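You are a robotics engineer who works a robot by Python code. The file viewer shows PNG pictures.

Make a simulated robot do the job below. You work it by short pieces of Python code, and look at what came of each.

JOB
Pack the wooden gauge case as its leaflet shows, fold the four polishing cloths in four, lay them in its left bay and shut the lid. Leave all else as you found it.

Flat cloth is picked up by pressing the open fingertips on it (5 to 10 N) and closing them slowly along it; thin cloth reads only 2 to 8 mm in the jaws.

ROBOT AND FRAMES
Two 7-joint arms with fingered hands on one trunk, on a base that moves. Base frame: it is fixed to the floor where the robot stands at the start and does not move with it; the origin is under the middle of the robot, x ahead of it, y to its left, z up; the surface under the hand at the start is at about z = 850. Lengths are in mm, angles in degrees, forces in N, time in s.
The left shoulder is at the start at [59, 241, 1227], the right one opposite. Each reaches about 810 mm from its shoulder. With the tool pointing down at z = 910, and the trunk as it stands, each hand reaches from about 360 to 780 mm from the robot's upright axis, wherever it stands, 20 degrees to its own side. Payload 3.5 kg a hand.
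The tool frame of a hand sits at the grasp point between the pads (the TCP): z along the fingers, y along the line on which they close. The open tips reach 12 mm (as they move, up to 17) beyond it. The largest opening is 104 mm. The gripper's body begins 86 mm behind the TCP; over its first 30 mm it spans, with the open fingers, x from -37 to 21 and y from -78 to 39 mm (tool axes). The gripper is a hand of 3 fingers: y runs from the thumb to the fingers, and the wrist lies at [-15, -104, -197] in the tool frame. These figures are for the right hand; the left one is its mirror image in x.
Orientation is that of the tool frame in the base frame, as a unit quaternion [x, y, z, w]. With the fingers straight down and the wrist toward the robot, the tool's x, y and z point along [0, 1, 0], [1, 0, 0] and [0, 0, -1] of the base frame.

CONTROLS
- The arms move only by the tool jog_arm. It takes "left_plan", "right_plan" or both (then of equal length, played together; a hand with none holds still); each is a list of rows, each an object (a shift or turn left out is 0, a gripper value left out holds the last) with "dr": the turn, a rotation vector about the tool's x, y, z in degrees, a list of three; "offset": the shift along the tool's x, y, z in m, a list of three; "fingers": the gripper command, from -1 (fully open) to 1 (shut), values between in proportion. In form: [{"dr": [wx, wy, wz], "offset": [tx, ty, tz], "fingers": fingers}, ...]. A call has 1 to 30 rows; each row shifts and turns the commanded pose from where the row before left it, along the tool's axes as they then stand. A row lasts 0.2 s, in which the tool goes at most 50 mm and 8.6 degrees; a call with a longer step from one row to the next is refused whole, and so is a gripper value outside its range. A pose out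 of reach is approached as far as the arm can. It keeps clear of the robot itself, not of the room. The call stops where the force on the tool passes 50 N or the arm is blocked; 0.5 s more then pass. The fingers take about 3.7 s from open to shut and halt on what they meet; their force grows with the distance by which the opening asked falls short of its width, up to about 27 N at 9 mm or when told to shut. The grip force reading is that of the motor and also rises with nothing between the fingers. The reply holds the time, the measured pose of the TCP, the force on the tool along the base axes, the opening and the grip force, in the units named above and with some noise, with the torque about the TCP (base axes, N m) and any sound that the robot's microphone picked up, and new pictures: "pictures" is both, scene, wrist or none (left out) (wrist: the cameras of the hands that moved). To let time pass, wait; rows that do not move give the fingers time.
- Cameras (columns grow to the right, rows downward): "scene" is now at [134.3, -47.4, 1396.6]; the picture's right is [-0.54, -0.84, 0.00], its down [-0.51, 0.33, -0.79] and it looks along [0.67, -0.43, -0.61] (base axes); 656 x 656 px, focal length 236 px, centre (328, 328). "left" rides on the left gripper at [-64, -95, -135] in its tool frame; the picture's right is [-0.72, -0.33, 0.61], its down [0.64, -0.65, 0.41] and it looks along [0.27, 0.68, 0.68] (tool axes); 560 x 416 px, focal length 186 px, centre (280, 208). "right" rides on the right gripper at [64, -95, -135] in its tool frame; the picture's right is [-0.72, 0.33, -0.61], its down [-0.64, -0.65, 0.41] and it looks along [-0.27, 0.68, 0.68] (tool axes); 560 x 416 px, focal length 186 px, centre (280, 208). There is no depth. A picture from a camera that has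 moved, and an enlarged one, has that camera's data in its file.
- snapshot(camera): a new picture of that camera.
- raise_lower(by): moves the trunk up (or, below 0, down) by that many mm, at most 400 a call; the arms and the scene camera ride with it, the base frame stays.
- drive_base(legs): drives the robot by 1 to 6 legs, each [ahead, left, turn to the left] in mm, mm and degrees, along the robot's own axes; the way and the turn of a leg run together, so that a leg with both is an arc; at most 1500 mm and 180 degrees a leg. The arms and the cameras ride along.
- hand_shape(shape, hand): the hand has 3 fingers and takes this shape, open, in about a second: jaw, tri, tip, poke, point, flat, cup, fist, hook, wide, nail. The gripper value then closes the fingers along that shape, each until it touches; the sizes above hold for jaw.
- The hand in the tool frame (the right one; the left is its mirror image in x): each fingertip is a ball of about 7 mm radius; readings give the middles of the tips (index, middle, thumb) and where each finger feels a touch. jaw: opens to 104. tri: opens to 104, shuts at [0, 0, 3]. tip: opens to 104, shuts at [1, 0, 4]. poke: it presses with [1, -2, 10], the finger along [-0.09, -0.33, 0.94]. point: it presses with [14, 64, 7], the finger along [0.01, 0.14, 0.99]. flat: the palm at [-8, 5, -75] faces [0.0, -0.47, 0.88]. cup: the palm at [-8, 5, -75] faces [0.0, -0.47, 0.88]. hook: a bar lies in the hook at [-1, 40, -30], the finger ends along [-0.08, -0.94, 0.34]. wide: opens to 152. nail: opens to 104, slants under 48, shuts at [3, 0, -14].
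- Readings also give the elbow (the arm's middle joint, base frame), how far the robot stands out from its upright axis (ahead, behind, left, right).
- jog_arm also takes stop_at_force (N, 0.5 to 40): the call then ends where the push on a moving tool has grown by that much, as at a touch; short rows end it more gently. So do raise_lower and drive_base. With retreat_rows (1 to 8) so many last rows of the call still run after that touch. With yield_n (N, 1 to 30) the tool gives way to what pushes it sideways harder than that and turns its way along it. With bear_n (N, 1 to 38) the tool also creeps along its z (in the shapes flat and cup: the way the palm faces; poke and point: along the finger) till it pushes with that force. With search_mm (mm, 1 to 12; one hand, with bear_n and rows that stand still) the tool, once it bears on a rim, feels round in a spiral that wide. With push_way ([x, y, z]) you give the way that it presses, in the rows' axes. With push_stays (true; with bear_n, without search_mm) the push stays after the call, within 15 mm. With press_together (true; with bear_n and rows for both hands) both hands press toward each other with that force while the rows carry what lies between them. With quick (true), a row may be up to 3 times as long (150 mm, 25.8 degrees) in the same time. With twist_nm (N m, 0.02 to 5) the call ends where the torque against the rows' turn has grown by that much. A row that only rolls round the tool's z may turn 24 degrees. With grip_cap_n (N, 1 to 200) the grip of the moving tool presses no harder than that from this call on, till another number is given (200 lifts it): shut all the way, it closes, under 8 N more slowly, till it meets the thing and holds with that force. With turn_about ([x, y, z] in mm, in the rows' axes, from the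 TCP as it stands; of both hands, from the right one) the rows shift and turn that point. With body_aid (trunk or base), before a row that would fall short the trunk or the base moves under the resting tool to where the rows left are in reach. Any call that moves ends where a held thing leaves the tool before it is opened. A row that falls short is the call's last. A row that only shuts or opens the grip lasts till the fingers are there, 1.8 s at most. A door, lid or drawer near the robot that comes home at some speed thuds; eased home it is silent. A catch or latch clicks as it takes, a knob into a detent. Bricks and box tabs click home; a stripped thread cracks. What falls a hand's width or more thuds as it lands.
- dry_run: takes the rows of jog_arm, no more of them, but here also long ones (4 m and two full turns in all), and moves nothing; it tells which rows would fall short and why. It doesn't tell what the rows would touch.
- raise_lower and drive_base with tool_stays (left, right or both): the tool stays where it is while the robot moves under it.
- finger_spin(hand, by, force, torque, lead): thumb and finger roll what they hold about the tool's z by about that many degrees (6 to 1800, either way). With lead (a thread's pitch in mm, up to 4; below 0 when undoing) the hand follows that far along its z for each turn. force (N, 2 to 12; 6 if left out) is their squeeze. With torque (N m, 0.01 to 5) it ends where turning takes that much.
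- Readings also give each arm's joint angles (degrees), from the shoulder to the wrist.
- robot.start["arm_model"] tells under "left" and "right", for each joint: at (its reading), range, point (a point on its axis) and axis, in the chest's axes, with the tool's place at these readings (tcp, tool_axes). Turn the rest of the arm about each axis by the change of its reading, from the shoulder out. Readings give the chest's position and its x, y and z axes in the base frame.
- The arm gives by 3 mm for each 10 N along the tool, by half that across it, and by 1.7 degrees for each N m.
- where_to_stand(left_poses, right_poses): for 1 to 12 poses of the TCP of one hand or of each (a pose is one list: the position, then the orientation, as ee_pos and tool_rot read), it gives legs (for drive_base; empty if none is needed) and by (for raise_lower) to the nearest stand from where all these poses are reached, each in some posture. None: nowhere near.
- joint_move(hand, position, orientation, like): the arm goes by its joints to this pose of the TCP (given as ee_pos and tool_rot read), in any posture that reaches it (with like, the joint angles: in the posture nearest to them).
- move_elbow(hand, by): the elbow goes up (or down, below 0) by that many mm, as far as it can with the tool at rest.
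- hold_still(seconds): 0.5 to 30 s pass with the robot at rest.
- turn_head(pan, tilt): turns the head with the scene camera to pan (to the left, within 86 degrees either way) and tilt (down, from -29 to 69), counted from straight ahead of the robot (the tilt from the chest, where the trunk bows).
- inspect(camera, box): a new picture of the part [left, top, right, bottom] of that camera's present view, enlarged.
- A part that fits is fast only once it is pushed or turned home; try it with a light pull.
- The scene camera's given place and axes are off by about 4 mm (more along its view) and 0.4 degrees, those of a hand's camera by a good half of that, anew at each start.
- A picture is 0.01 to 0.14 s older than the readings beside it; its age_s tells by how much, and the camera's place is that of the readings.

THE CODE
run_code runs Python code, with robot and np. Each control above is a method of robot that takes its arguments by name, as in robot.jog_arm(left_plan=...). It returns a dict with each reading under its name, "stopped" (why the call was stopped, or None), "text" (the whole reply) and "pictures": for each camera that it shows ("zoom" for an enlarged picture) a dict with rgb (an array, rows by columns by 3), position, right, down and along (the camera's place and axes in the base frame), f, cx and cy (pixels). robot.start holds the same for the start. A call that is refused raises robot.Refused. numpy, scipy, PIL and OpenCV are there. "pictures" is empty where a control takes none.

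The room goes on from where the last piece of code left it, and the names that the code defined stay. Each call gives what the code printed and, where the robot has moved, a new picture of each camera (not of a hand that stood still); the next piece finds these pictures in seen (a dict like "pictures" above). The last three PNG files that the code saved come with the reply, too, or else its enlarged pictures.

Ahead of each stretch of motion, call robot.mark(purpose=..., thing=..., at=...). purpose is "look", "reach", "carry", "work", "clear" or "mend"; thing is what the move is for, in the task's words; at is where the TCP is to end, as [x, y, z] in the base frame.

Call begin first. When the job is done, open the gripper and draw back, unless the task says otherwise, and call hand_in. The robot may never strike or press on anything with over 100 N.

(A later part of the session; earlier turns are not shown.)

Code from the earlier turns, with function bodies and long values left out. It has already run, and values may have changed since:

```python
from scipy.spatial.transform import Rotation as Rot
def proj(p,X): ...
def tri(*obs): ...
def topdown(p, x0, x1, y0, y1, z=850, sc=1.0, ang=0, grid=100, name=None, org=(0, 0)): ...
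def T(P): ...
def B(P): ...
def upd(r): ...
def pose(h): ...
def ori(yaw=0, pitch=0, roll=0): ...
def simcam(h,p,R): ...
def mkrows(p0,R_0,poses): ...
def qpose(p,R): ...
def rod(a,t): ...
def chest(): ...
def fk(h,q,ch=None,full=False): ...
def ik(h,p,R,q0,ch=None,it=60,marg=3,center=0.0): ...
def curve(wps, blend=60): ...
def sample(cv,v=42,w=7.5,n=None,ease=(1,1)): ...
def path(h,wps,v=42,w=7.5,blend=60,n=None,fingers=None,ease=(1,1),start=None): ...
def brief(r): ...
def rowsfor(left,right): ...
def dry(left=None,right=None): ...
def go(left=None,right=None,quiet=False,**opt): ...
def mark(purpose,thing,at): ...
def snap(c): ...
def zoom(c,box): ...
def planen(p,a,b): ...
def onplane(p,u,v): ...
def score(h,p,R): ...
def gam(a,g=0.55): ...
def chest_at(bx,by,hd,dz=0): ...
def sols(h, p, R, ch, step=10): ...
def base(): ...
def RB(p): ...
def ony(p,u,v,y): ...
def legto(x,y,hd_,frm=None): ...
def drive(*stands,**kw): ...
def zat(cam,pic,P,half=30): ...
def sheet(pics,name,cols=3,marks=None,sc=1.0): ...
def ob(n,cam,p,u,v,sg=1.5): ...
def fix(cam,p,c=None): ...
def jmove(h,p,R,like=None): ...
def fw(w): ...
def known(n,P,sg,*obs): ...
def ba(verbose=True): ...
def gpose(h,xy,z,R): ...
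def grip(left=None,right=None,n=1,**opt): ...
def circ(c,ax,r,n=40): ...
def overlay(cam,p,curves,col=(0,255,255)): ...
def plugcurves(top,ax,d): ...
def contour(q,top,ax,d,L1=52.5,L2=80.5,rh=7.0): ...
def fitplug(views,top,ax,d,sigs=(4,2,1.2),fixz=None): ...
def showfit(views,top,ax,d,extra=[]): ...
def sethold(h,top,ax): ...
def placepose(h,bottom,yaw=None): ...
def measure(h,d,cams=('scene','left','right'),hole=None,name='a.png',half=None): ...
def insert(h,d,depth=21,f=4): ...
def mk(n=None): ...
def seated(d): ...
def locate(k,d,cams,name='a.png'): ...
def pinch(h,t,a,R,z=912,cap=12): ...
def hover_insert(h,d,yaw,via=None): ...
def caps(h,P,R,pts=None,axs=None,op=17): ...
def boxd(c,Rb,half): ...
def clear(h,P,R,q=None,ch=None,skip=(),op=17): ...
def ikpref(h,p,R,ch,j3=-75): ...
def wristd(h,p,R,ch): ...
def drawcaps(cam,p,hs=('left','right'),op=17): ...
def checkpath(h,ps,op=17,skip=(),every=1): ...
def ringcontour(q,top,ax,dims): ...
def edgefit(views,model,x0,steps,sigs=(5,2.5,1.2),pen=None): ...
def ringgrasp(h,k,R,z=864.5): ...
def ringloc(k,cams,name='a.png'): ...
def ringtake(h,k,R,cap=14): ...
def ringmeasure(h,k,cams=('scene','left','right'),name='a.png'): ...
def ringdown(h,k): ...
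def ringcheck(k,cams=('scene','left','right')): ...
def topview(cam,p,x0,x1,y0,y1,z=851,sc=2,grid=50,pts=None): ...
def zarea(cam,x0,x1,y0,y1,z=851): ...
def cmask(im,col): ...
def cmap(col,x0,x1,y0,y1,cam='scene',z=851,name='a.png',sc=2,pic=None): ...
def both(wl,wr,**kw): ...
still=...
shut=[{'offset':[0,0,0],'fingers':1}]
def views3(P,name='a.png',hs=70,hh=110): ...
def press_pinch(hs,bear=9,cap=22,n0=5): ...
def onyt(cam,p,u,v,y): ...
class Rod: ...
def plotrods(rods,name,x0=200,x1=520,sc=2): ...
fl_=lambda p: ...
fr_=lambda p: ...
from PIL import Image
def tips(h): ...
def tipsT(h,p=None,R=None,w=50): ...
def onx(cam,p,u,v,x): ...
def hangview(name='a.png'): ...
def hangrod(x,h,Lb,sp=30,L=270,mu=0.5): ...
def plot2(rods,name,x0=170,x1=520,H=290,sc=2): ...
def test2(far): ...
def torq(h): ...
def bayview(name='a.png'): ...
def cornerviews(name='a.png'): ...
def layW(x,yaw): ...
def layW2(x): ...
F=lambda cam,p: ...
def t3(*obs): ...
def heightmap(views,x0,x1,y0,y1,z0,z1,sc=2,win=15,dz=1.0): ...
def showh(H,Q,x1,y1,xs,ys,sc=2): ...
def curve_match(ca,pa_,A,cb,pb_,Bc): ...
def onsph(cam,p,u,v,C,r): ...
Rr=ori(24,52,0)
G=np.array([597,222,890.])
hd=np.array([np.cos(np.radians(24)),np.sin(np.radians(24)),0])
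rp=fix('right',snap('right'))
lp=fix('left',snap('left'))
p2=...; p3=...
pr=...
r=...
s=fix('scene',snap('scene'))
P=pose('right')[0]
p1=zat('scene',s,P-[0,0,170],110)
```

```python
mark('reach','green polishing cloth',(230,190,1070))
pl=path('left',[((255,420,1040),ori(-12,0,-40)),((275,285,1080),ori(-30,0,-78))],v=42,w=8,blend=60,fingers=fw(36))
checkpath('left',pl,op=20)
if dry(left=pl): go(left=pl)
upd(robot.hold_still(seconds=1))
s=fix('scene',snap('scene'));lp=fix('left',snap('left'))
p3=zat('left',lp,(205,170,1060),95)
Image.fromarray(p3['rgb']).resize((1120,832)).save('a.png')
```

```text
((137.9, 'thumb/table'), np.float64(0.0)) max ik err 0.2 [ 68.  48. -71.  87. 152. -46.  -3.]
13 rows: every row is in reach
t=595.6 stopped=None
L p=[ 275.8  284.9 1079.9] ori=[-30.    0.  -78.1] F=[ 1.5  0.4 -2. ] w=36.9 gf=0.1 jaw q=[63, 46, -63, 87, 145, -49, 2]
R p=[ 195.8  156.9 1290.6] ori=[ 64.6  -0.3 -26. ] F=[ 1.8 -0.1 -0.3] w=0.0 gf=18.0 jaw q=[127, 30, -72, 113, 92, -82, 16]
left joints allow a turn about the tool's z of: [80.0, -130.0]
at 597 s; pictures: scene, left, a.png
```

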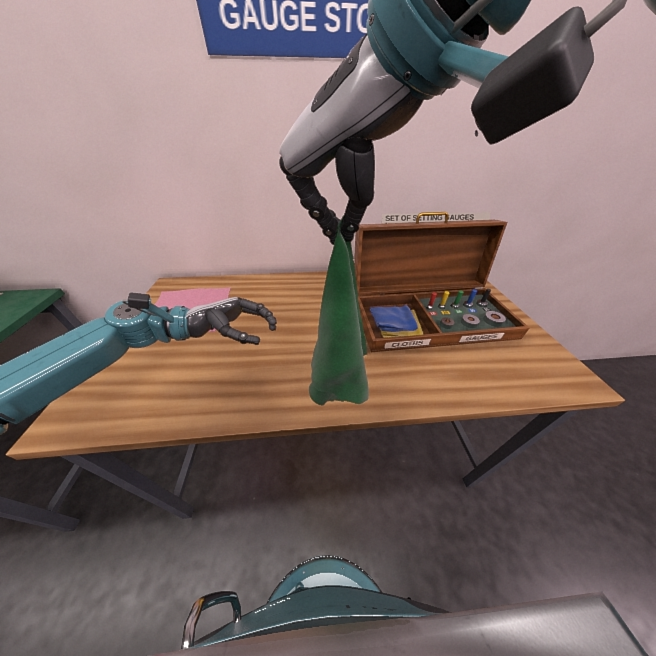

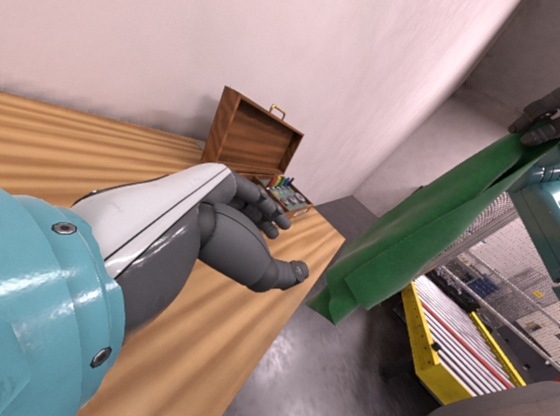

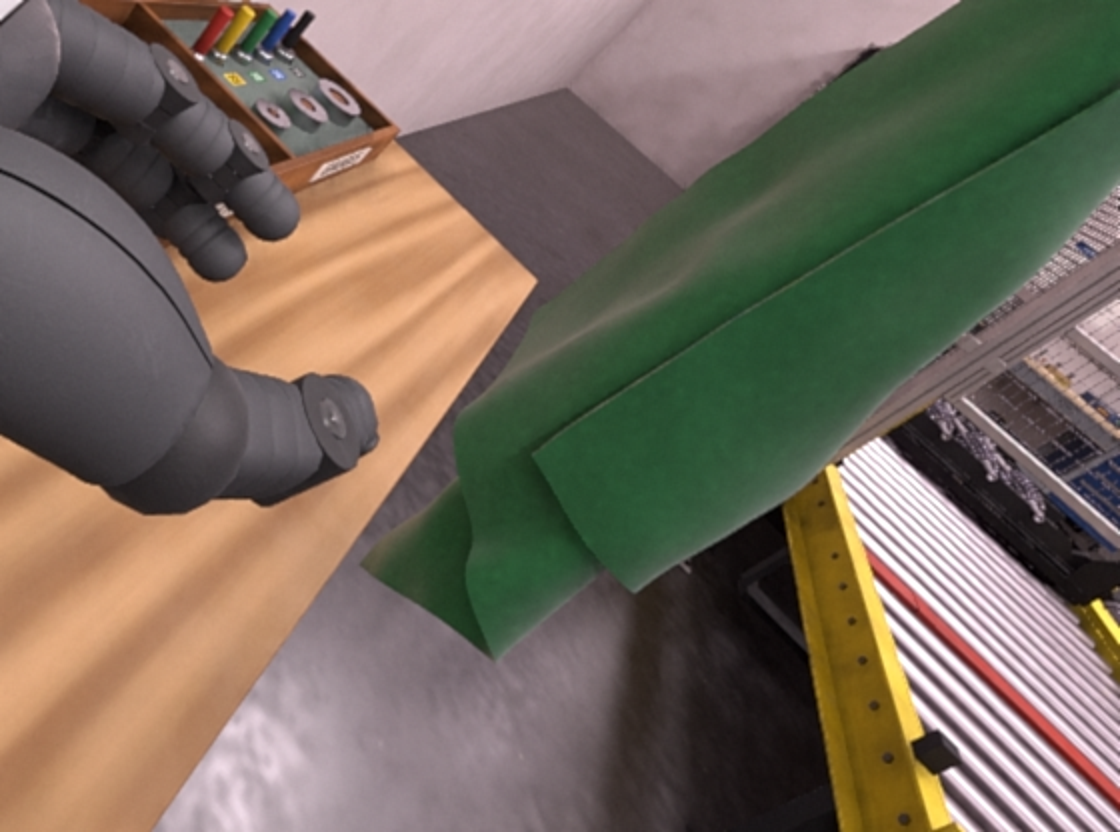

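```python
P=pose('right')[0]
for r_ in(240,250,260): print(onsph('left',p3,267,227,P,r_))
s=fix('scene',snap('scene'));rp=fix('right',snap('right'))
p1=zoom('scene',[295,325,385,415]);p2=zoom('right',[70,185,230,304])
sheet([p1,p2],'a.png',2)
```

```text
[array([ 230.7,  313.7, 1112.3]), array([ 205.5,  188.7, 1052.9])]
[array([ 235.9,  339.4, 1124.5]), array([ 200.3,  163. , 1040.7])]
[array([ 240. ,  359.9, 1134.2]), array([ 196.2,  142.6, 1031. ])]
at 597 s; pictures: a.png
```

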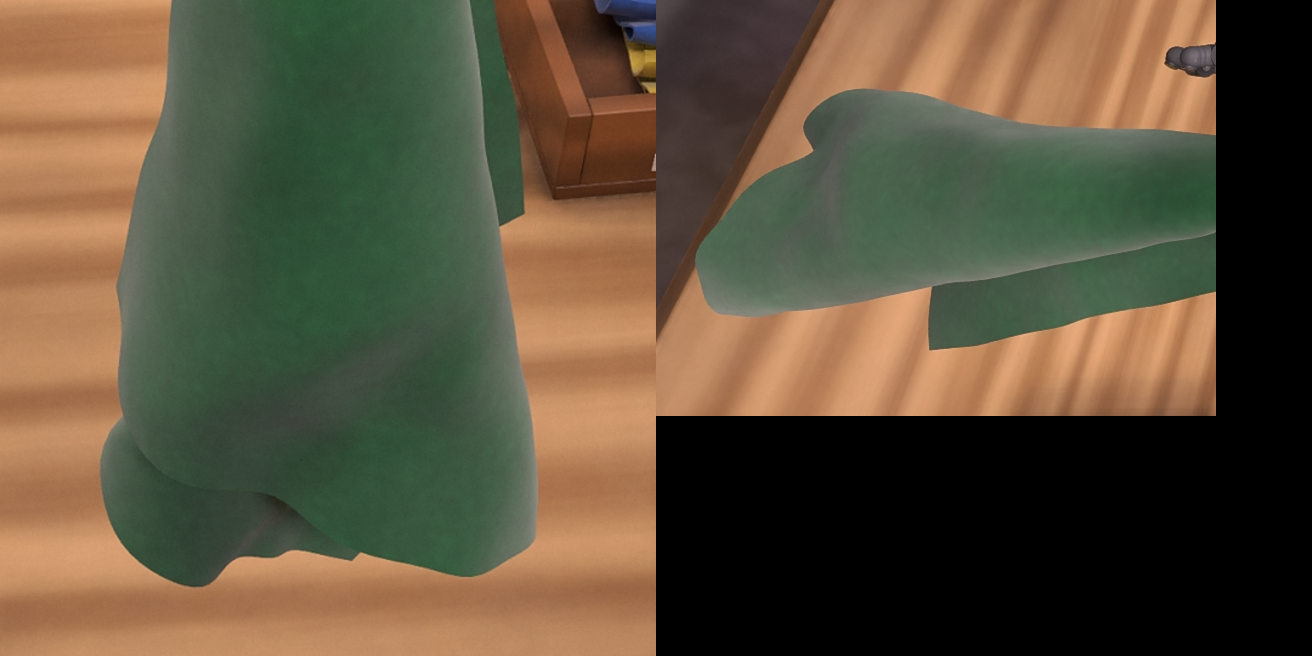

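```python
print('left corner',t3(('scene',p1,117,287),('left',p3,267,227)))
print('right corner',t3(('scene',p1,524,213),('right',p2,273,350)))
print('right top edge');curve_match('scene',p1,[(520,150),(512,100),(503,50),(494,0)],'right',p2,[(273,350),(320,345),(380,332),(440,320),(500,306),(560,293)])
print('right low edge');curve_match('scene',p1,[(512,220),(501,226)],'right',p2,[(273,350),(273,320),(276,287)])
print('tail',t3(('scene',p1,352,560),('left',p3,181,282)))
```

```text
left corner (array([ 206.9,  197. , 1056.5]), [0.4, 0.4])
right corner (array([ 229.9,   91. , 1048. ]), [0.5, 0.5])
right top edge
(520, 150) [ 225.2   95.8 1076.5] [0.1 0.1] [299. 347.]
(512, 100) [ 226.6   99.2 1092.7] [0.2 0.2] [326. 344.]
(503, 50) [ 227.2  103.3 1109.1] [0.1 0.1] [353. 338.]
(494, 0) [ 226.5  107.3 1125.6] [0. 0.] [378. 332.]
right low edge
(512, 220) [ 233.6   92.2 1040.9] [0. 0.] [273. 347.]
(501, 226) [ 233.4   95.  1039.1] [0. 0.] [273. 340.]
tail (array([201.3, 133.9, 933.7]), [0.7, 0.7])
at 597 s; pictures: none, as the robot has not moved
```

```python
pr=path('right',[((205,150,1290),ori(122,0,0))],v=30,w=8)
checkpath('right',pr,op=5)
if dry(right=pr): go(right=pr)
upd(robot.hold_still(seconds=3))
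s=fix('scene',snap('scene'));lp=fix('left',snap('left'))
p3=zat('left',lp,(195,175,1070),75);p1=zat('scene',s,(195,165,1060),55)
sheet([p1,p3],'a.png',2)
```

```text
((324.0, 'upper/table'), np.float64(0.0)) max ik err 0.1 [ 113.   17.  -63.   69.  129. -105.  -50.]
10 rows: every row is in reach
t=599.6 stopped=None
L p=[ 275.8  284.9 1079.9] ori=[-30.    0.  -78.1] F=[ 1.3  0.4 -2.1] w=36.9 gf=0.0 jaw q=[63, 47, -63, 87, 145, -49, 2]
R p=[ 205.5  149.6 1290. ] ori=[121.9  -0.1   0.4] F=[ 0.3  0.1 -0.1] w=0.0 gf=18.1 jaw q=[112, 17, -62, 68, 128, -105, -50]
right joints allow a turn about the tool's z of: [220.0, -20.0]
at 603 s; pictures: scene, right, a.png
```

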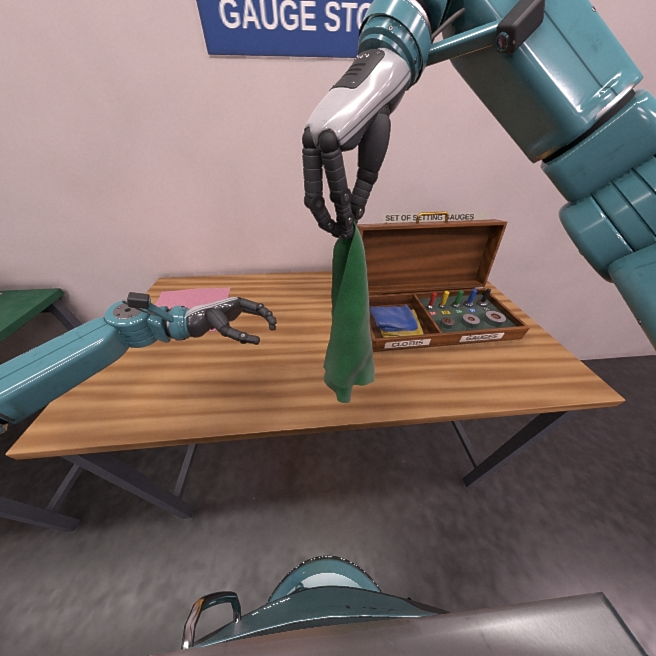

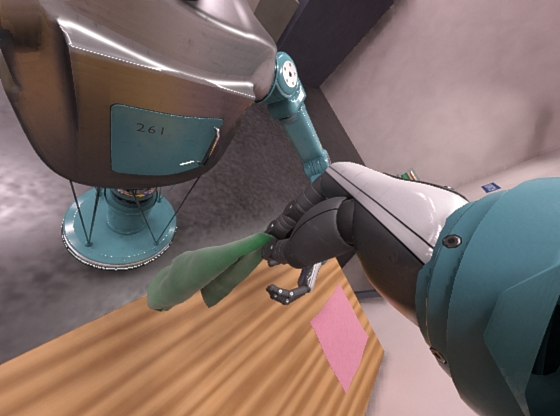

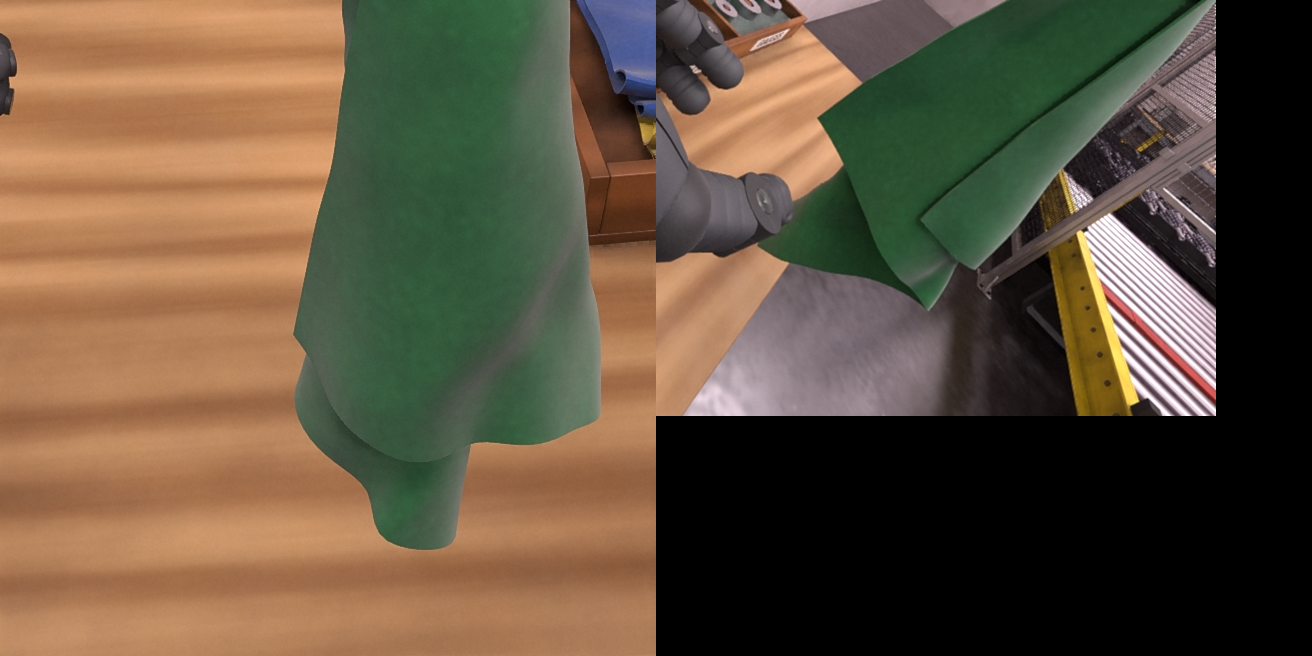

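```python
P=pose('right')[0]
print('A',t3(('scene',p1,293,334),('left',p3,265,217)))
print('A low edge');curve_match('scene',p1,[(305,355),(318,385),(340,425),(370,450),(410,461)],'left',p3,[(265,217),(283,238),(303,260),(320,269)])
print('A top edge');curve_match('scene',p1,[(303,290),(318,220),(335,160),(343,100)],'left',p3,[(265,217),(300,188),(340,155),(375,122),(430,85),(490,42)])
print('inner lobe');curve_match('scene',p1,[(296,400),(303,428),(330,458),(360,480),(378,530)],'left',p3,[(163,118),(190,168),(210,220),(230,260),(255,293),(274,310)])
rp=fix('right',snap('right'));p2=zoom('right',[130,215,290,334])
for r_ in(245,252,260): print('B',onsph('left',p3,163,118,P,r_))
sheet([p2],'a.png',1)
```

```text
A (array([ 196.6,  176. , 1060.1]), [0.9, 0.9])
A low edge
(305, 355) [ 188.4  173.5 1059.1] [0. 0.] [277. 231.]
(318, 385) [ 178.8  170.5 1057.4] [0. 0.] [291. 247.]
(340, 425) [ 165.3  165.5 1056.8] [0. 0.] [313. 265.]
(370, 450) [ 159.   157.5 1054.2] [0.7 0.7] [320. 269.]
(410, 461) [ 156.6  146.8 1049.9] [0. 0.] [318. 268.]
A top edge
(303, 290) [ 197.2  173.3 1077.4] [0.1 0.1] [291. 195.]
(318, 220) [ 197.2  169.1 1105.8] [0.1 0.1] [339. 156.]
(335, 160) [ 198.2  164.6 1127.1] [0. 0.] [374. 123.]
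(343, 100) [ 196.3  163.  1149.7] [0.1 0.1] [420.  92.]
inner lobe
(296, 400) [ 193.4  175.9 1031.2] [0. 0.] [228. 256.]
(303, 428) [ 184.4  174.6 1029.1] [0.1 0.1] [239. 272.]
(330, 458) [ 176.6  167.  1024.2] [0. 0.] [246. 282.]
(360, 480) [ 171.6  158.5 1019.3] [0. 0.] [250. 286.]
(378, 530) [ 155.1  154.9 1018.3] [0. 0.] [273. 309.]
B [array([ 259.1,  316.4, 1118.7]), array([ 264.6,  162.7, 1052.5])]
B [array([ 258.5,  333.6, 1126.1]), array([ 265.2,  145.5, 1045.2])]
B [array([ 257.9,  350.4, 1133.4]), array([ 265.8,  128.7, 1037.9])]
at 603 s; pictures: a.png
```

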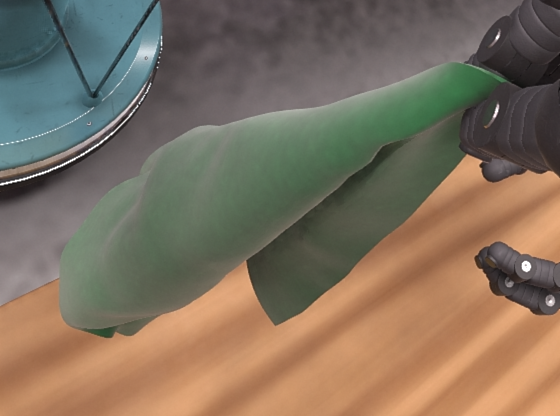

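```python
Bc,e=t3(('right',p2,276,324),('left',p3,163,118));print(Bc,e)
print('top');curve_match('left',p3,[(190,95),(240,63),(290,30)],'right',p2,[(276,324),(300,312),(340,282),(390,232),(440,185),(465,155)])
print('low');curve_match('left',p3,[(178,140),(190,168),(205,205)],'right',p2,[(276,324),(262,300),(252,280),(247,260)])
```

```text
[ 265.1  153.6 1048.7] [0.2, 0.2]
top
(190, 95) [ 263.2  157.8 1071.4] [0.2 0.2] [298. 313.]
(240, 63) [ 257.6  141.1 1099.2] [0. 0.] [283. 320.]
(290, 30) [ 252.4  149.7 1131.1] [0. 0.] [324. 294.]
low
(178, 140) [ 250.5  152.6 1045.5] [0. 0.] [261. 298.]
(190, 168) [ 235.2  154.4 1039.6] [0. 0.] [249. 270.]
(205, 205) [ 223.4  158.1 1033.2] [7.2 7.2] [247. 260.]
at 603 s; pictures: none, as the robot has not moved
```

```python
G=np.array([251,154.5,1062.])
for yw,rl in[(-80,-75),(-75,-70),(-70,-70),(-75,-60)]:
    Rl=ori(yw,0,rl)
    pl=path('left',[(G-Rl[:,2]*70+[0,25,0],ori(yw+10,0,rl)),(G-Rl[:,2]*40,Rl),(G,Rl)],v=24,w=7,blend=25,fingers=fw(32))
    print(yw,rl);checkpath('left',pl,op=16);dry(left=pl)
```

```text
-80 -75
((183.1, 'wrist/table'), np.float64(0.0)) max ik err 57.1 [  79.   -4.  -65.   22.  135. -105.  -19.]
11 rows: left hand would fall short: row 5, 6, 7, 8 (row 5: the arm is stretched; short by 3.0 mm and 1.0 degrees; the last pose is in reach with the trunk moved by -200.0 mm; with body_aid the robot looks for a place from which the rows are in reach)
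-75 -70
((184.8, 'wrist/table'), np.float64(0.0)) max ik err 33.9 [  84.  -11.  -67.    5.  134. -106.  -28.]
11 rows: left hand would fall short: row 6, 7, 8 (row 6: the arm is stretched; short by 8.0 mm and 3.0 degrees; the last pose is in reach with the trunk moved by -150.0 mm; with body_aid the robot looks for a place from which the rows are in reach)
-70 -70
((185.4, 'wrist/table'), np.float64(0.0)) max ik err 17.7 [  84.  -10.  -70.    5.  138. -103.  -27.]
10 rows: left hand would fall short: row 6, 7 (row 6: the arm is stretched; short by 10.0 mm and 3.0 degrees; another posture of the arm reaches the last pose; with body_aid the robot looks for a place from which the rows are in reach)
-75 -60
((187.8, 'wrist/table'), np.float64(0.0)) max ik err 16.4 [  87.  -12.  -72.    5.  133. -104.  -33.]
11 rows: left hand would fall short: row 7, 8 (row 7: the arm is stretched; short by 9.0 mm and 3.0 degrees; another posture of the arm reaches the last pose; with body_aid the robot looks for a place from which the rows are in reach)
at 603 s; pictures: scene
```

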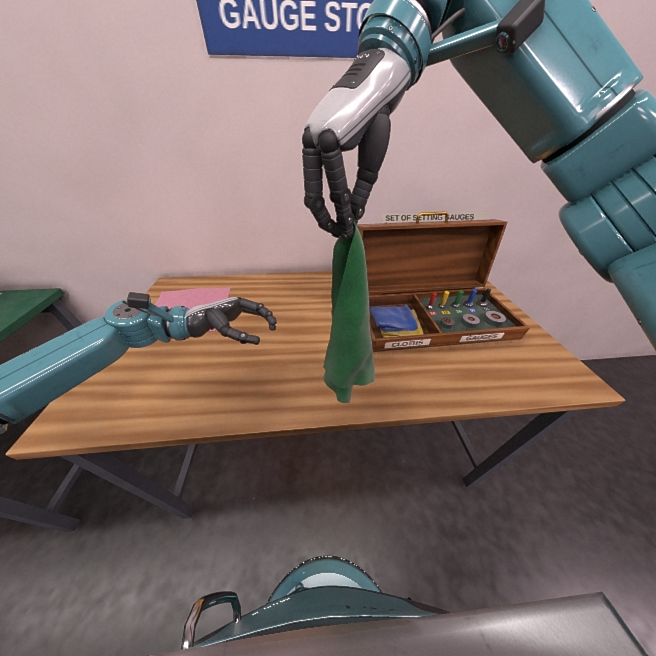

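```python
P=pose('right')[0]
for Pn,yw,pt,rl in[((160,160,1275),140,0,0),((160,160,1275),145,8,-5),((150,150,1265),150,10,-8)]:
    Rr=ori(yw,pt,rl);pr=path('right',[(Pn,Rr)],v=20,w=6)
    Gn=np.array(Pn)+Rot.from_euler('z',yw-122,degrees=True).apply(G-P);Rl=ori(-90+yw-122+6,0,-74)
    pl=path('left',[(Gn-Rl[:,2]*70,Rl)],v=24,w=7);pl2=path('left',[(Gn,Rl)],start=pl[-1][:2])
    print(Pn,yw,Gn);dry(right=pr);dry(left=pl+pl2)
```

```text
(160, 160, 1275) 140 [ 201.6  178.7 1047. ]
5 rows: every row is in reach
9 rows: every row is in reach
(160, 160, 1275) 145 [ 199.8  182.3 1047. ]
6 rows: every row is in reach
9 rows: every row is in reach
(150, 150, 1265) 150 [ 187.7  175.6 1037. ]
7 rows: every row is in reach
7 rows: every row is in reach
at 603 s; pictures: scene
```

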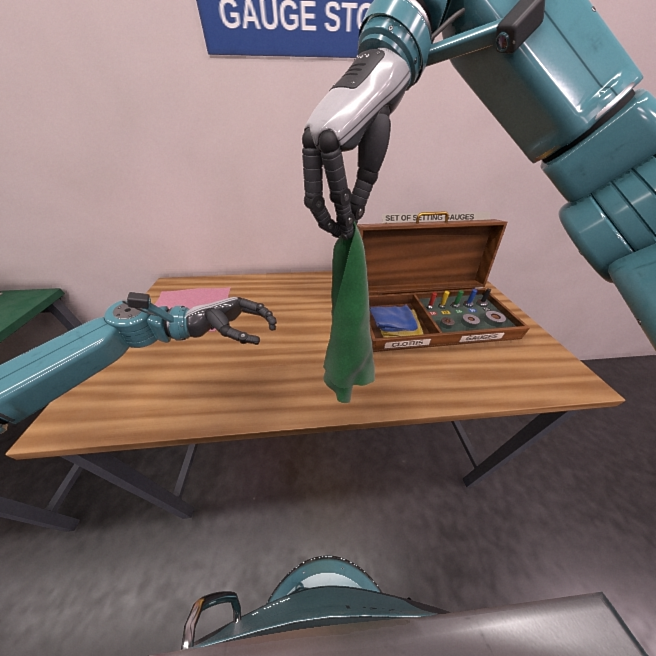

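```python
Pn=np.array([160,160,1280.]);yw=142
Gn=Pn+Rot.from_euler('z',yw-122,degrees=True).apply(G-P);Rl=ori(-64,0,-74)
mark('reach','green polishing cloth',Gn)
pl,pr=both([(Gn-Rl[:,2]*75,Rl)],[(Pn,ori(yw,0,0))],v=16,w=6,fl=fw(32))
if dry(pl,pr): go(pl,pr)
upd(robot.hold_still(seconds=3))
s=fix('scene',snap('scene'));lp=fix('left',snap('left'));rp=fix('right',snap('right'))
p3=zat('left',lp,Gn,60);p1=zat('scene',s,Gn,40);p2=zoom('right',[130,215,290,334])
sheet([p1,p3,p2],'a.png',3)
```

```text
8 rows: every row is in reach
t=604.6 stopped=None
L p=[ 265.6  211.6 1073.2] ori=[-63.8  -0.  -73.9] F=[ 2.2 -0.7 -0.5] w=31.5 gf=0.1 jaw q=[76, 12, -64, 40, 139, -91, -12]
R p=[ 159.9  160.3 1280. ] ori=[142.1   0.   -0.4] F=[ 1.2 -0.4  0.1] w=0.0 gf=17.7 jaw q=[109, 13, -59, 74, 133, -110, -57]
left joints allow a turn about the tool's z of: [10.0, -90.0]
right joints allow a turn about the tool's z of: [250.0, -20.0]
at 608 s; pictures: scene, right, left, a.png
```

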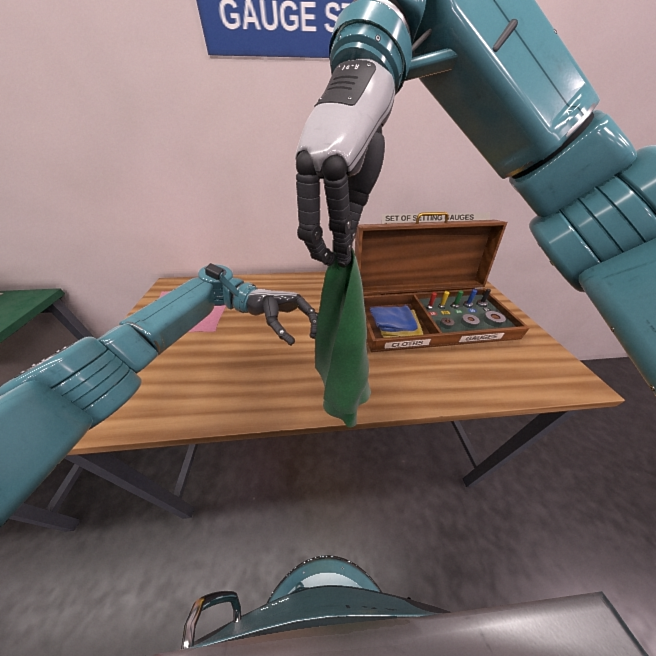

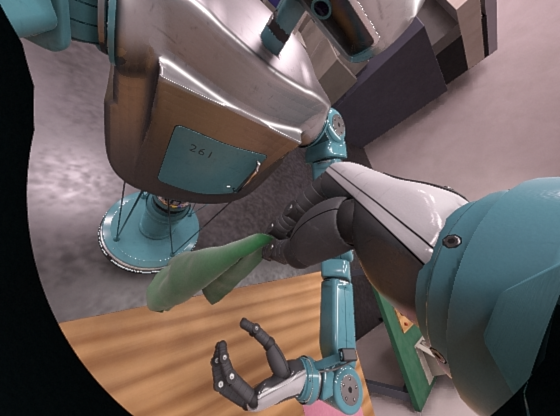

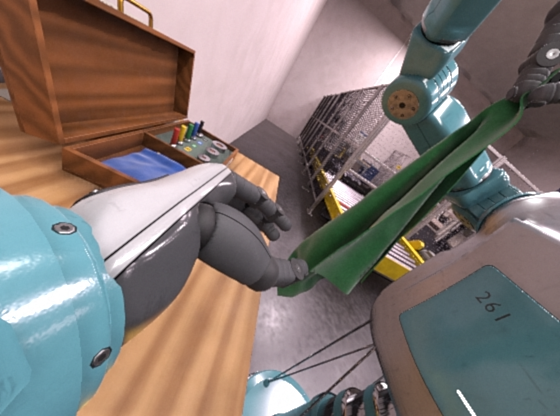

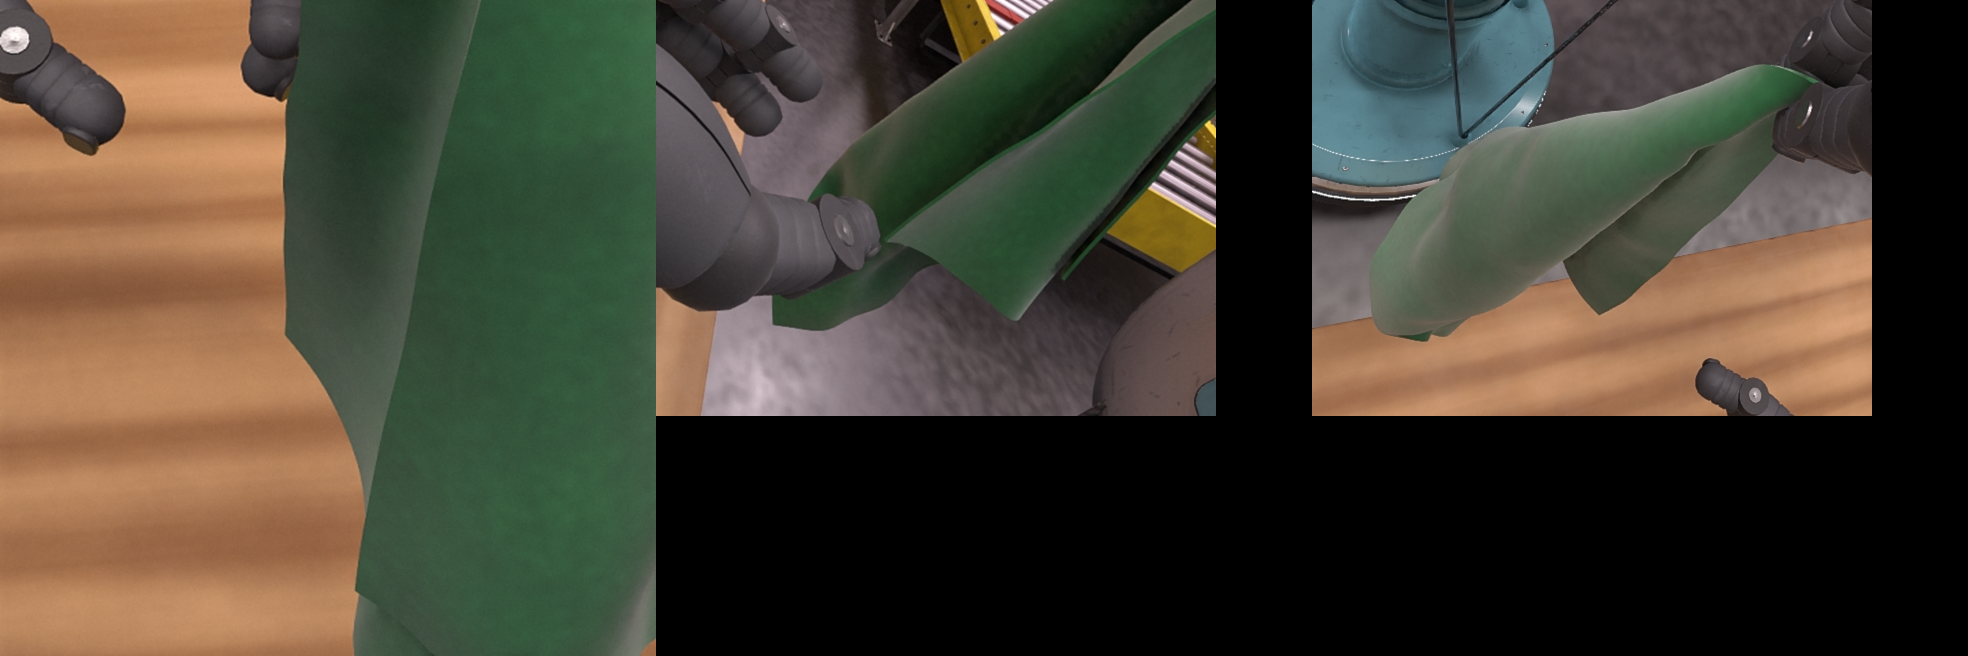

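```python
Bc,e=t3(('scene',p1,286,335),('left',p3,224,243),('right',p2,287,315));print(Bc,e)
print('top');curve_match('scene',p1,[(286,270),(284,180),(290,100)],'left',p3,[(224,243),(260,210),(300,180),(350,148),(400,118),(450,85)])
print('low');curve_match('scene',p1,[(305,360),(330,398),(352,445)],'left',p3,[(224,243),(245,243),(270,256),(310,285),(360,321)])
```

```text
[ 214.5  191.7 1036.8] [1.1, 1.3, 1.8]
top
(286, 270) [ 213.7  190.  1059.5] [0.1 0.1] [270. 202.]
(284, 180) [ 205.8  189.5 1096.6] [0. 0.] [368. 137.]
(290, 100) [ 199.7  188.3 1124. ] [1. 1.] [450.  85.]
low
(305, 360) [ 206.7  186.7 1036.7] [0. 0.] [244. 243.]
(330, 398) [ 199.   181.7 1032.5] [0. 0.] [254. 247.]
(352, 445) [ 188.7  177.5 1028.8] [0. 0.] [269. 255.]
at 608 s; pictures: none, as the robot has not moved
```

```python
G=np.array([203,185,1051.]);Rl=ori(-62,0,-77)
pl=path('left',[(G-Rl[:,2]*40,Rl),(G,Rl)],v=18,w=6,blend=15)
if dry(left=pl): go(left=pl)
s=fix('scene',snap('scene'));lp=fix('left',snap('left'));rp=fix('right',snap('right'))
p3=zat('left',lp,G,60);p1=zat('scene',s,G,30);p2=zat('right',rp,G,35)
sheet([p1,p3,p2],'a.png',3)
```

```text
6 rows: every row is in reach
t=609.2 stopped=None
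L p=[ 203.   184.9 1050.8] ori=[-62.3   0.1 -77. ] F=[ 2.6 -0.6 -0.8] w=31.5 gf=0.1 jaw q=[66, 22, -66, 69, 139, -74, -5]
R p=[ 160.1  160.2 1280.1] ori=[142.1   0.   -0.4] F=[ 1.  -0.1  0.3] w=0.0 gf=18.3 jaw q=[109, 13, -59, 74, 133, -110, -57]
left joints allow a turn about the tool's z of: [50.0, -120.0]
at 609 s; pictures: scene, left, a.png
```

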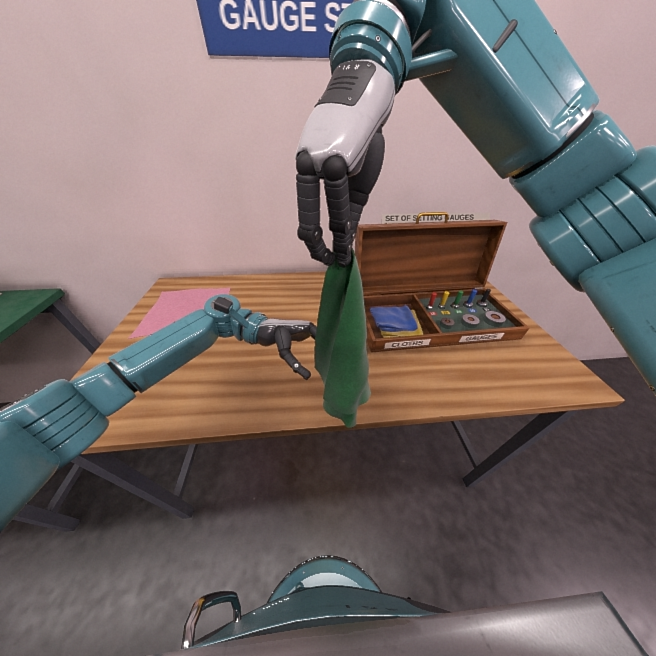

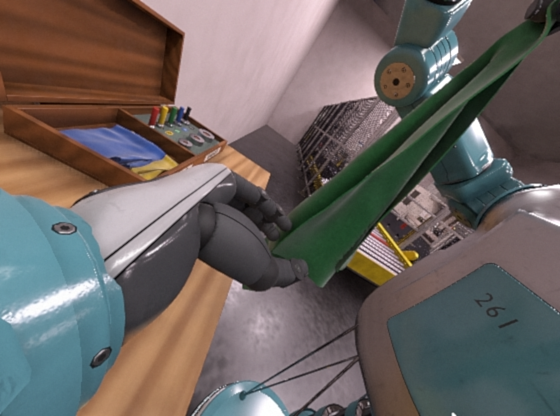

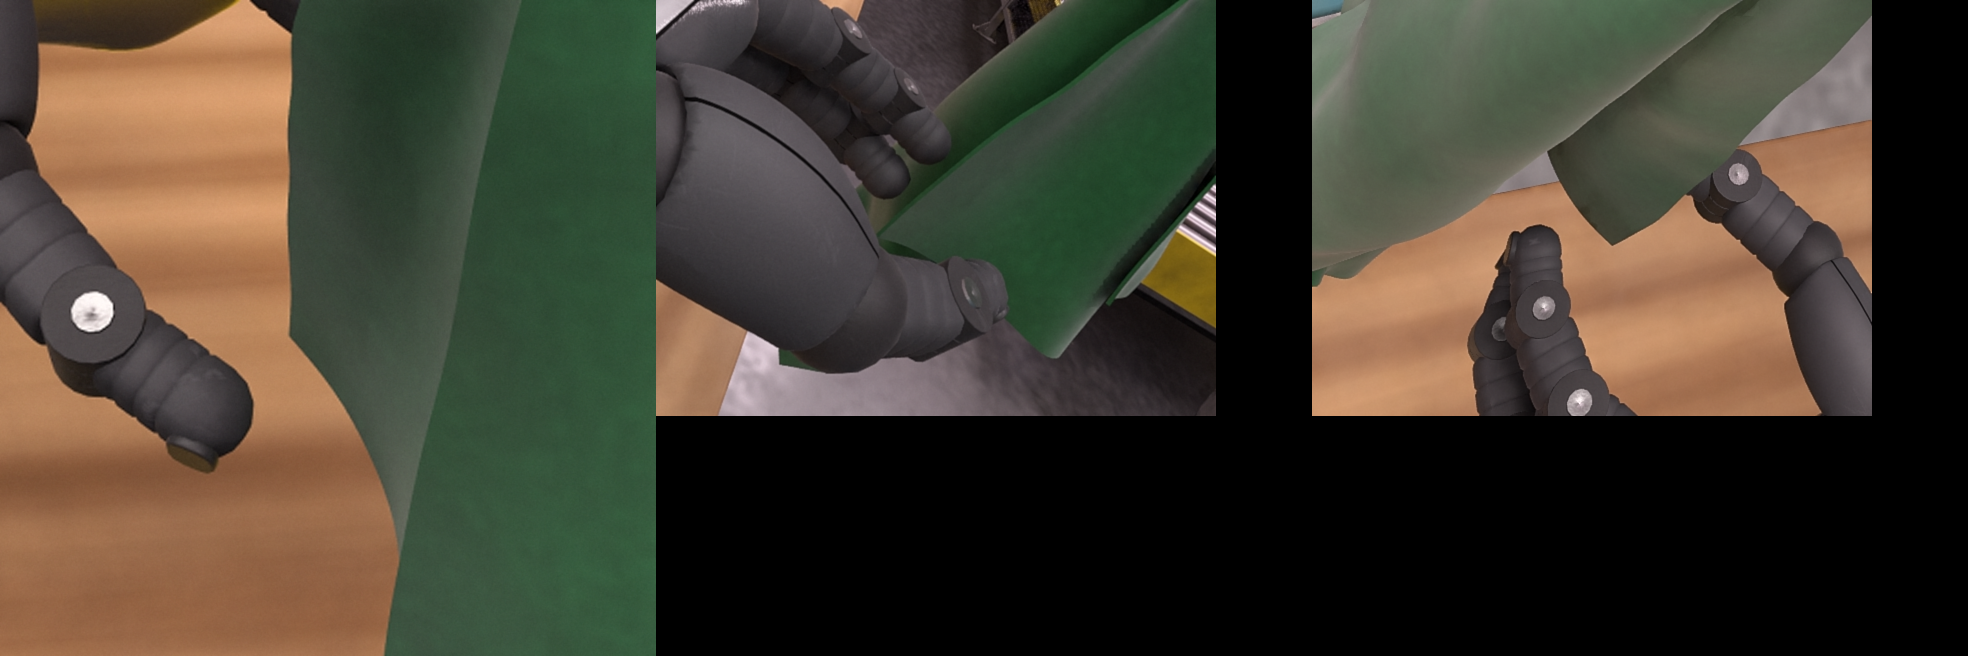

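```python
r=upd(robot.jog_arm(left_plan=shut+still,grip_cap_n=18));brief(r)
mark('work','green polishing cloth',(165,115,1140))
pl,pr=both([((185,275,1080),ori(-32,0,-40)),((165,340,1140),ori(0,-6,0))],
           [((162,125,1235),ori(120,10,-8)),((165,115,1140),ori(100,20,-15))],v=26,w=7,blend=80)
print([round(np.linalg.norm(a[0]-b[0])) for a,b in zip(pl,pr)])
if dry(pl,pr): go(pl,pr)
upd(robot.hold_still(seconds=1.5))
s=fix('scene',snap('scene'))
p1=zat('scene',s,(165,228,1040),110)
sheet([p1,snap('left'),snap('right')],'a.png',3)
```

```text
t=611.5 stopped=None
L p=[ 203.1  185.  1051.2] ori=[-62.2   0.2 -77. ] F=[ 2.7 -0.4 -0.2] w=0.0 gf=18.1 jaw q=[66, 22, -66, 69, 139, -74, -5]
R p=[ 160.   160.3 1279.9] ori=[142.1   0.   -0.4] F=[ 1.1  0.1 -0.6] w=0.0 gf=18.3 jaw q=[109, 13, -59, 74, 133, -110, -57]
left_mean force: [2.23, -1.42, -0.7]
right_mean force: [1.02, -0.35, -0.02]
left joints allow a turn about the tool's z of: [50.0, -120.0]
[230, 224, 218, 214, 212, 210, 208, 206, 204, 203, 203, 205, 209, 215, 222, 225]
16 rows: every row is in reach
t=615.4 stopped=None
L p=[ 164.9  339.7 1139.9] ori=[ 0.1 -6.1  0.2] F=[ 1.  -2.8 -0.2] w=0.0 gf=17.7 jaw q=[115, 44, -82, 134, 83, -96, 89]
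R p=[ 164.3  115.8 1140.3] ori=[ 99.9  19.9 -14.8] F=[0.3 1.7 1.1] w=0.0 gf=17.9 jaw q=[78, 57, -56, 125, 113, -56, -39]
left joints allow a turn about the tool's z of: [240.0, -130.0]
right joints allow a turn about the tool's z of: [40.0, -170.0]
at 617 s; pictures: scene, right, left, a.png
```

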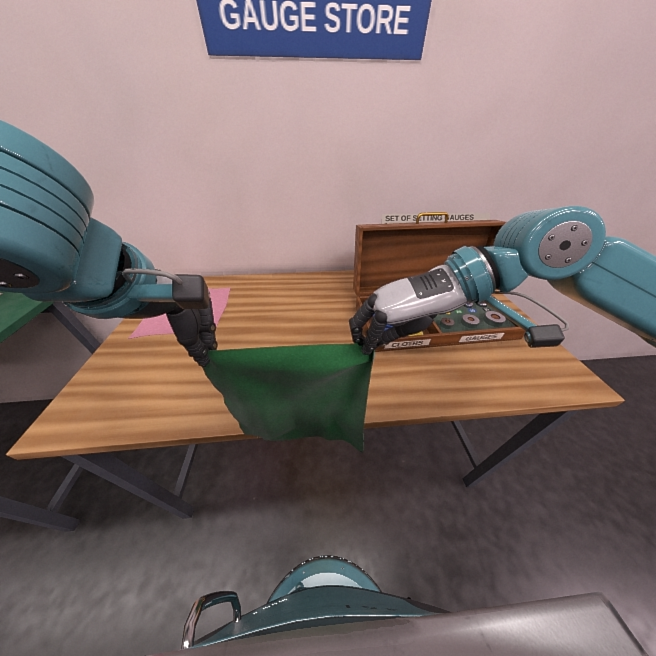

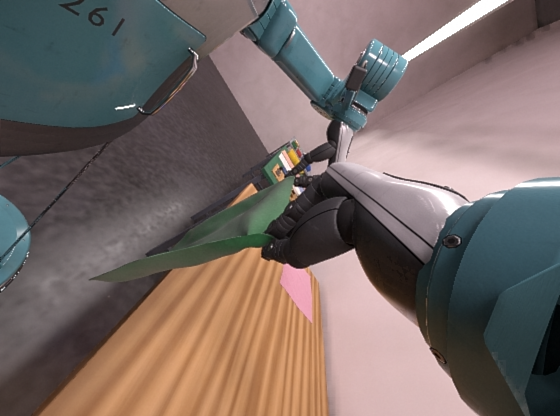

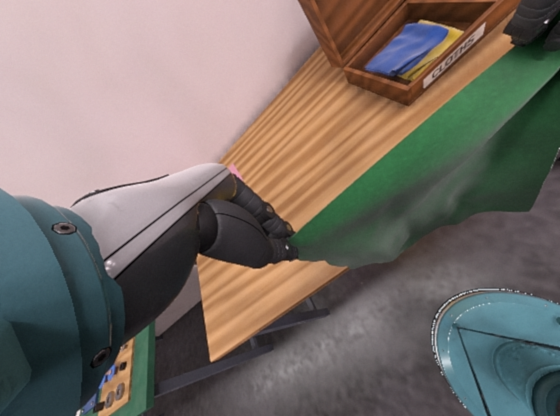

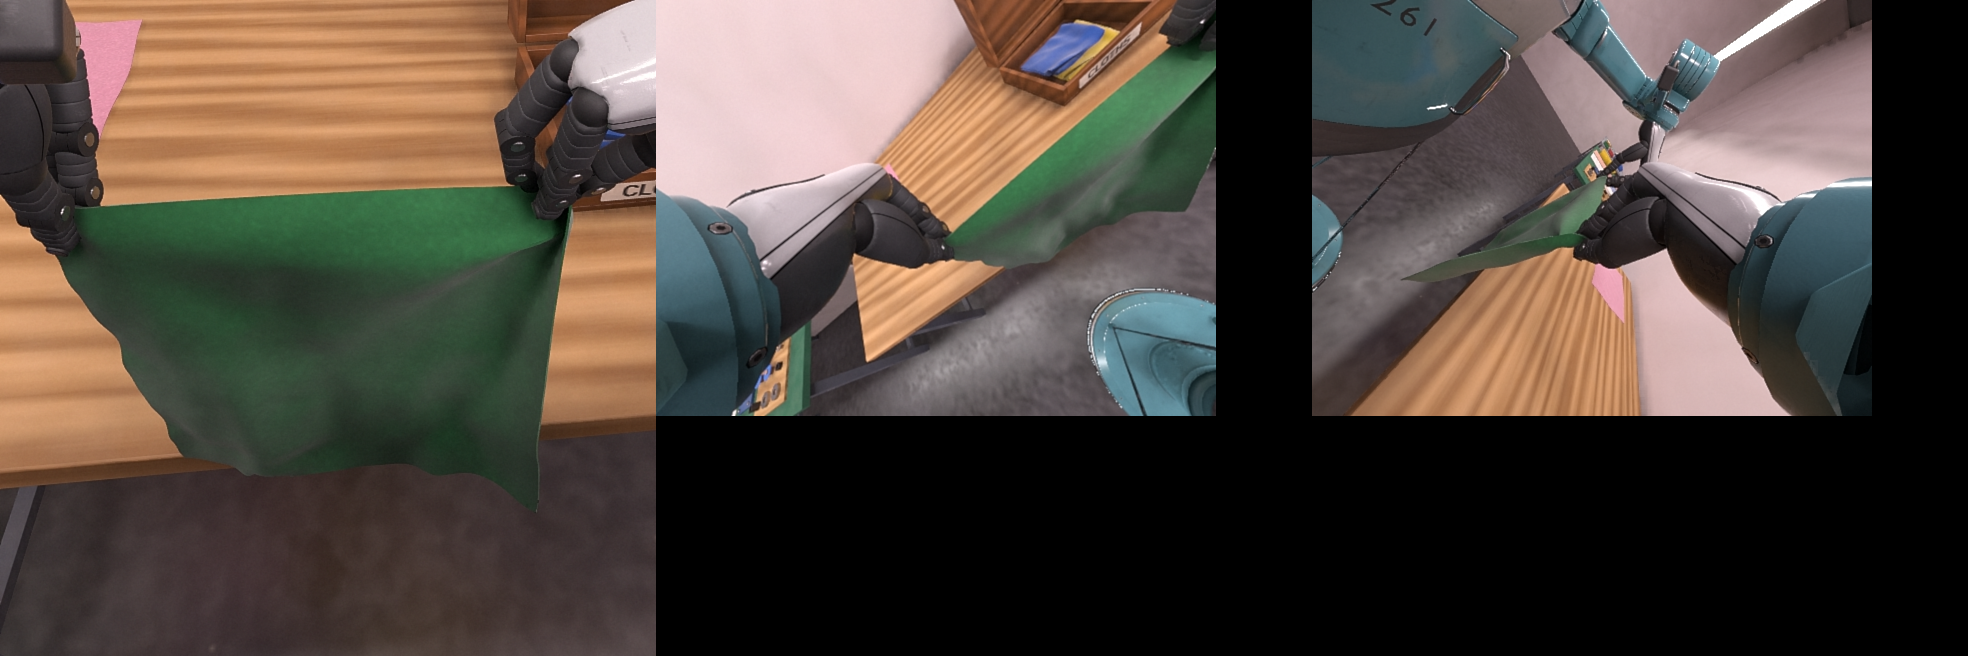

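```python
rp=fix('right',snap('right'));lp=fix('left',snap('left'))
print('BR',t3(('scene',p1,537,512),('right',rp,89,280),('left',lp,531,211)))
curve_match('scene',p1,[(510,495),(470,474),(430,470),(400,465),(330,473),(260,475)],'left',lp,[(531,211),(500,211),(475,212),(450,226),(420,238),(395,258),(360,265),(330,262)])
print('edge');curve_match('scene',p1,[(538,440),(547,350),(560,280)],'right',rp,[(89,280),(150,272),(200,263),(240,250),(262,245)])
```

```text
BR (array([108.4, 107.3, 904.1]), [1.1, 3.7, 2.6])
(510, 495) [124.2 120.7 890.7] [0. 0.] [502. 211.]
(470, 474) [142.2 145.2 886.5] [0.3 0.3] [472. 214.]
(430, 470) [142.  173.2 898.8] [0.3 0.3] [456. 223.]
(400, 465) [143.5 193.4 906.6] [0.1 0.1] [443. 229.]
(330, 473) [152.1 242.1 884.1] [0.5 0.5] [411. 245.]
(260, 475) [156.7 292.5 878.5] [0.5 0.5] [385. 260.]
edge
(538, 440) [128.3 107.8 959.1] [0.4 0.4] [124. 275.]
(547, 350) [ 146.7  106.6 1030.3] [0.4 0.4] [174. 268.]
(560, 280) [ 155.4  104.  1083.4] [0.2 0.2] [214. 258.]
at 617 s; pictures: none, as the robot has not moved
```

```python
mark('work','green polishing cloth',(470,118,869))
W=[(156,1075,-12,100,20,-15),(172,985,-12,98,20,-12),(225,920,-10,95,18,-6),(290,888,-8,92,16,-2),(340,872,-8,90,15,0)]
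pl,pr=both([((x,340,z),ori(0,p_,0)) for x,z,p_,a,b,c in W],[((x,118,z),ori(a,b,c)) for x,z,p_,a,b,c in W],v=27,w=6,blend=50)
checkpath('left',pl,op=5,skip=[('index','table'),('thumb','table')]);checkpath('right',pr,op=5,skip=[('index','table'),('thumb','table')])
if dry(pl,pr):
    r=go(pl,pr);print(T(r['right_elbow']),T(r['left_elbow']))
    s=fix('scene',snap('scene'))
    p1=zat('scene',s,(250,228,860),95)
    sheet([p1,snap('left'),snap('right')],'a.png',3)
```

```text
((29.1, 'fingers/table'), np.float64(0.1)) max ik err 0.2 [  85.   31. -102.   89.   51.  -61.   73.]
((28.3, 'thumb2/table'), np.float64(0.0)) max ik err 0.3 [ 66.  23. -67.  53. 114. -64. -81.]
16 rows: every row is in reach
t=620.5 stopped=None
L p=[340.1 339.3 871.8] ori=[-0.1 -8.3  0.1] F=[ 0.1 -1.4 -0.2] w=0.0 gf=18.0 jaw q=[84, 31, -101, 89, 51, -61, 72]
R p=[341.  118.4 871.8] ori=[90.3 15.  -0.2] F=[-0.1  1.4  0.7] w=0.0 gf=17.7 jaw q=[65, 22, -65, 52, 112, -65, -81]
left joints allow a turn about the tool's z of: [100.0, -90.0]
right joints allow a turn about the tool's z of: [40.0, -20.0]
[  99.5 -130.4 1090. ] [ 109.9  570.6 1167. ]
at 621 s; pictures: scene, right, left, a.png
```

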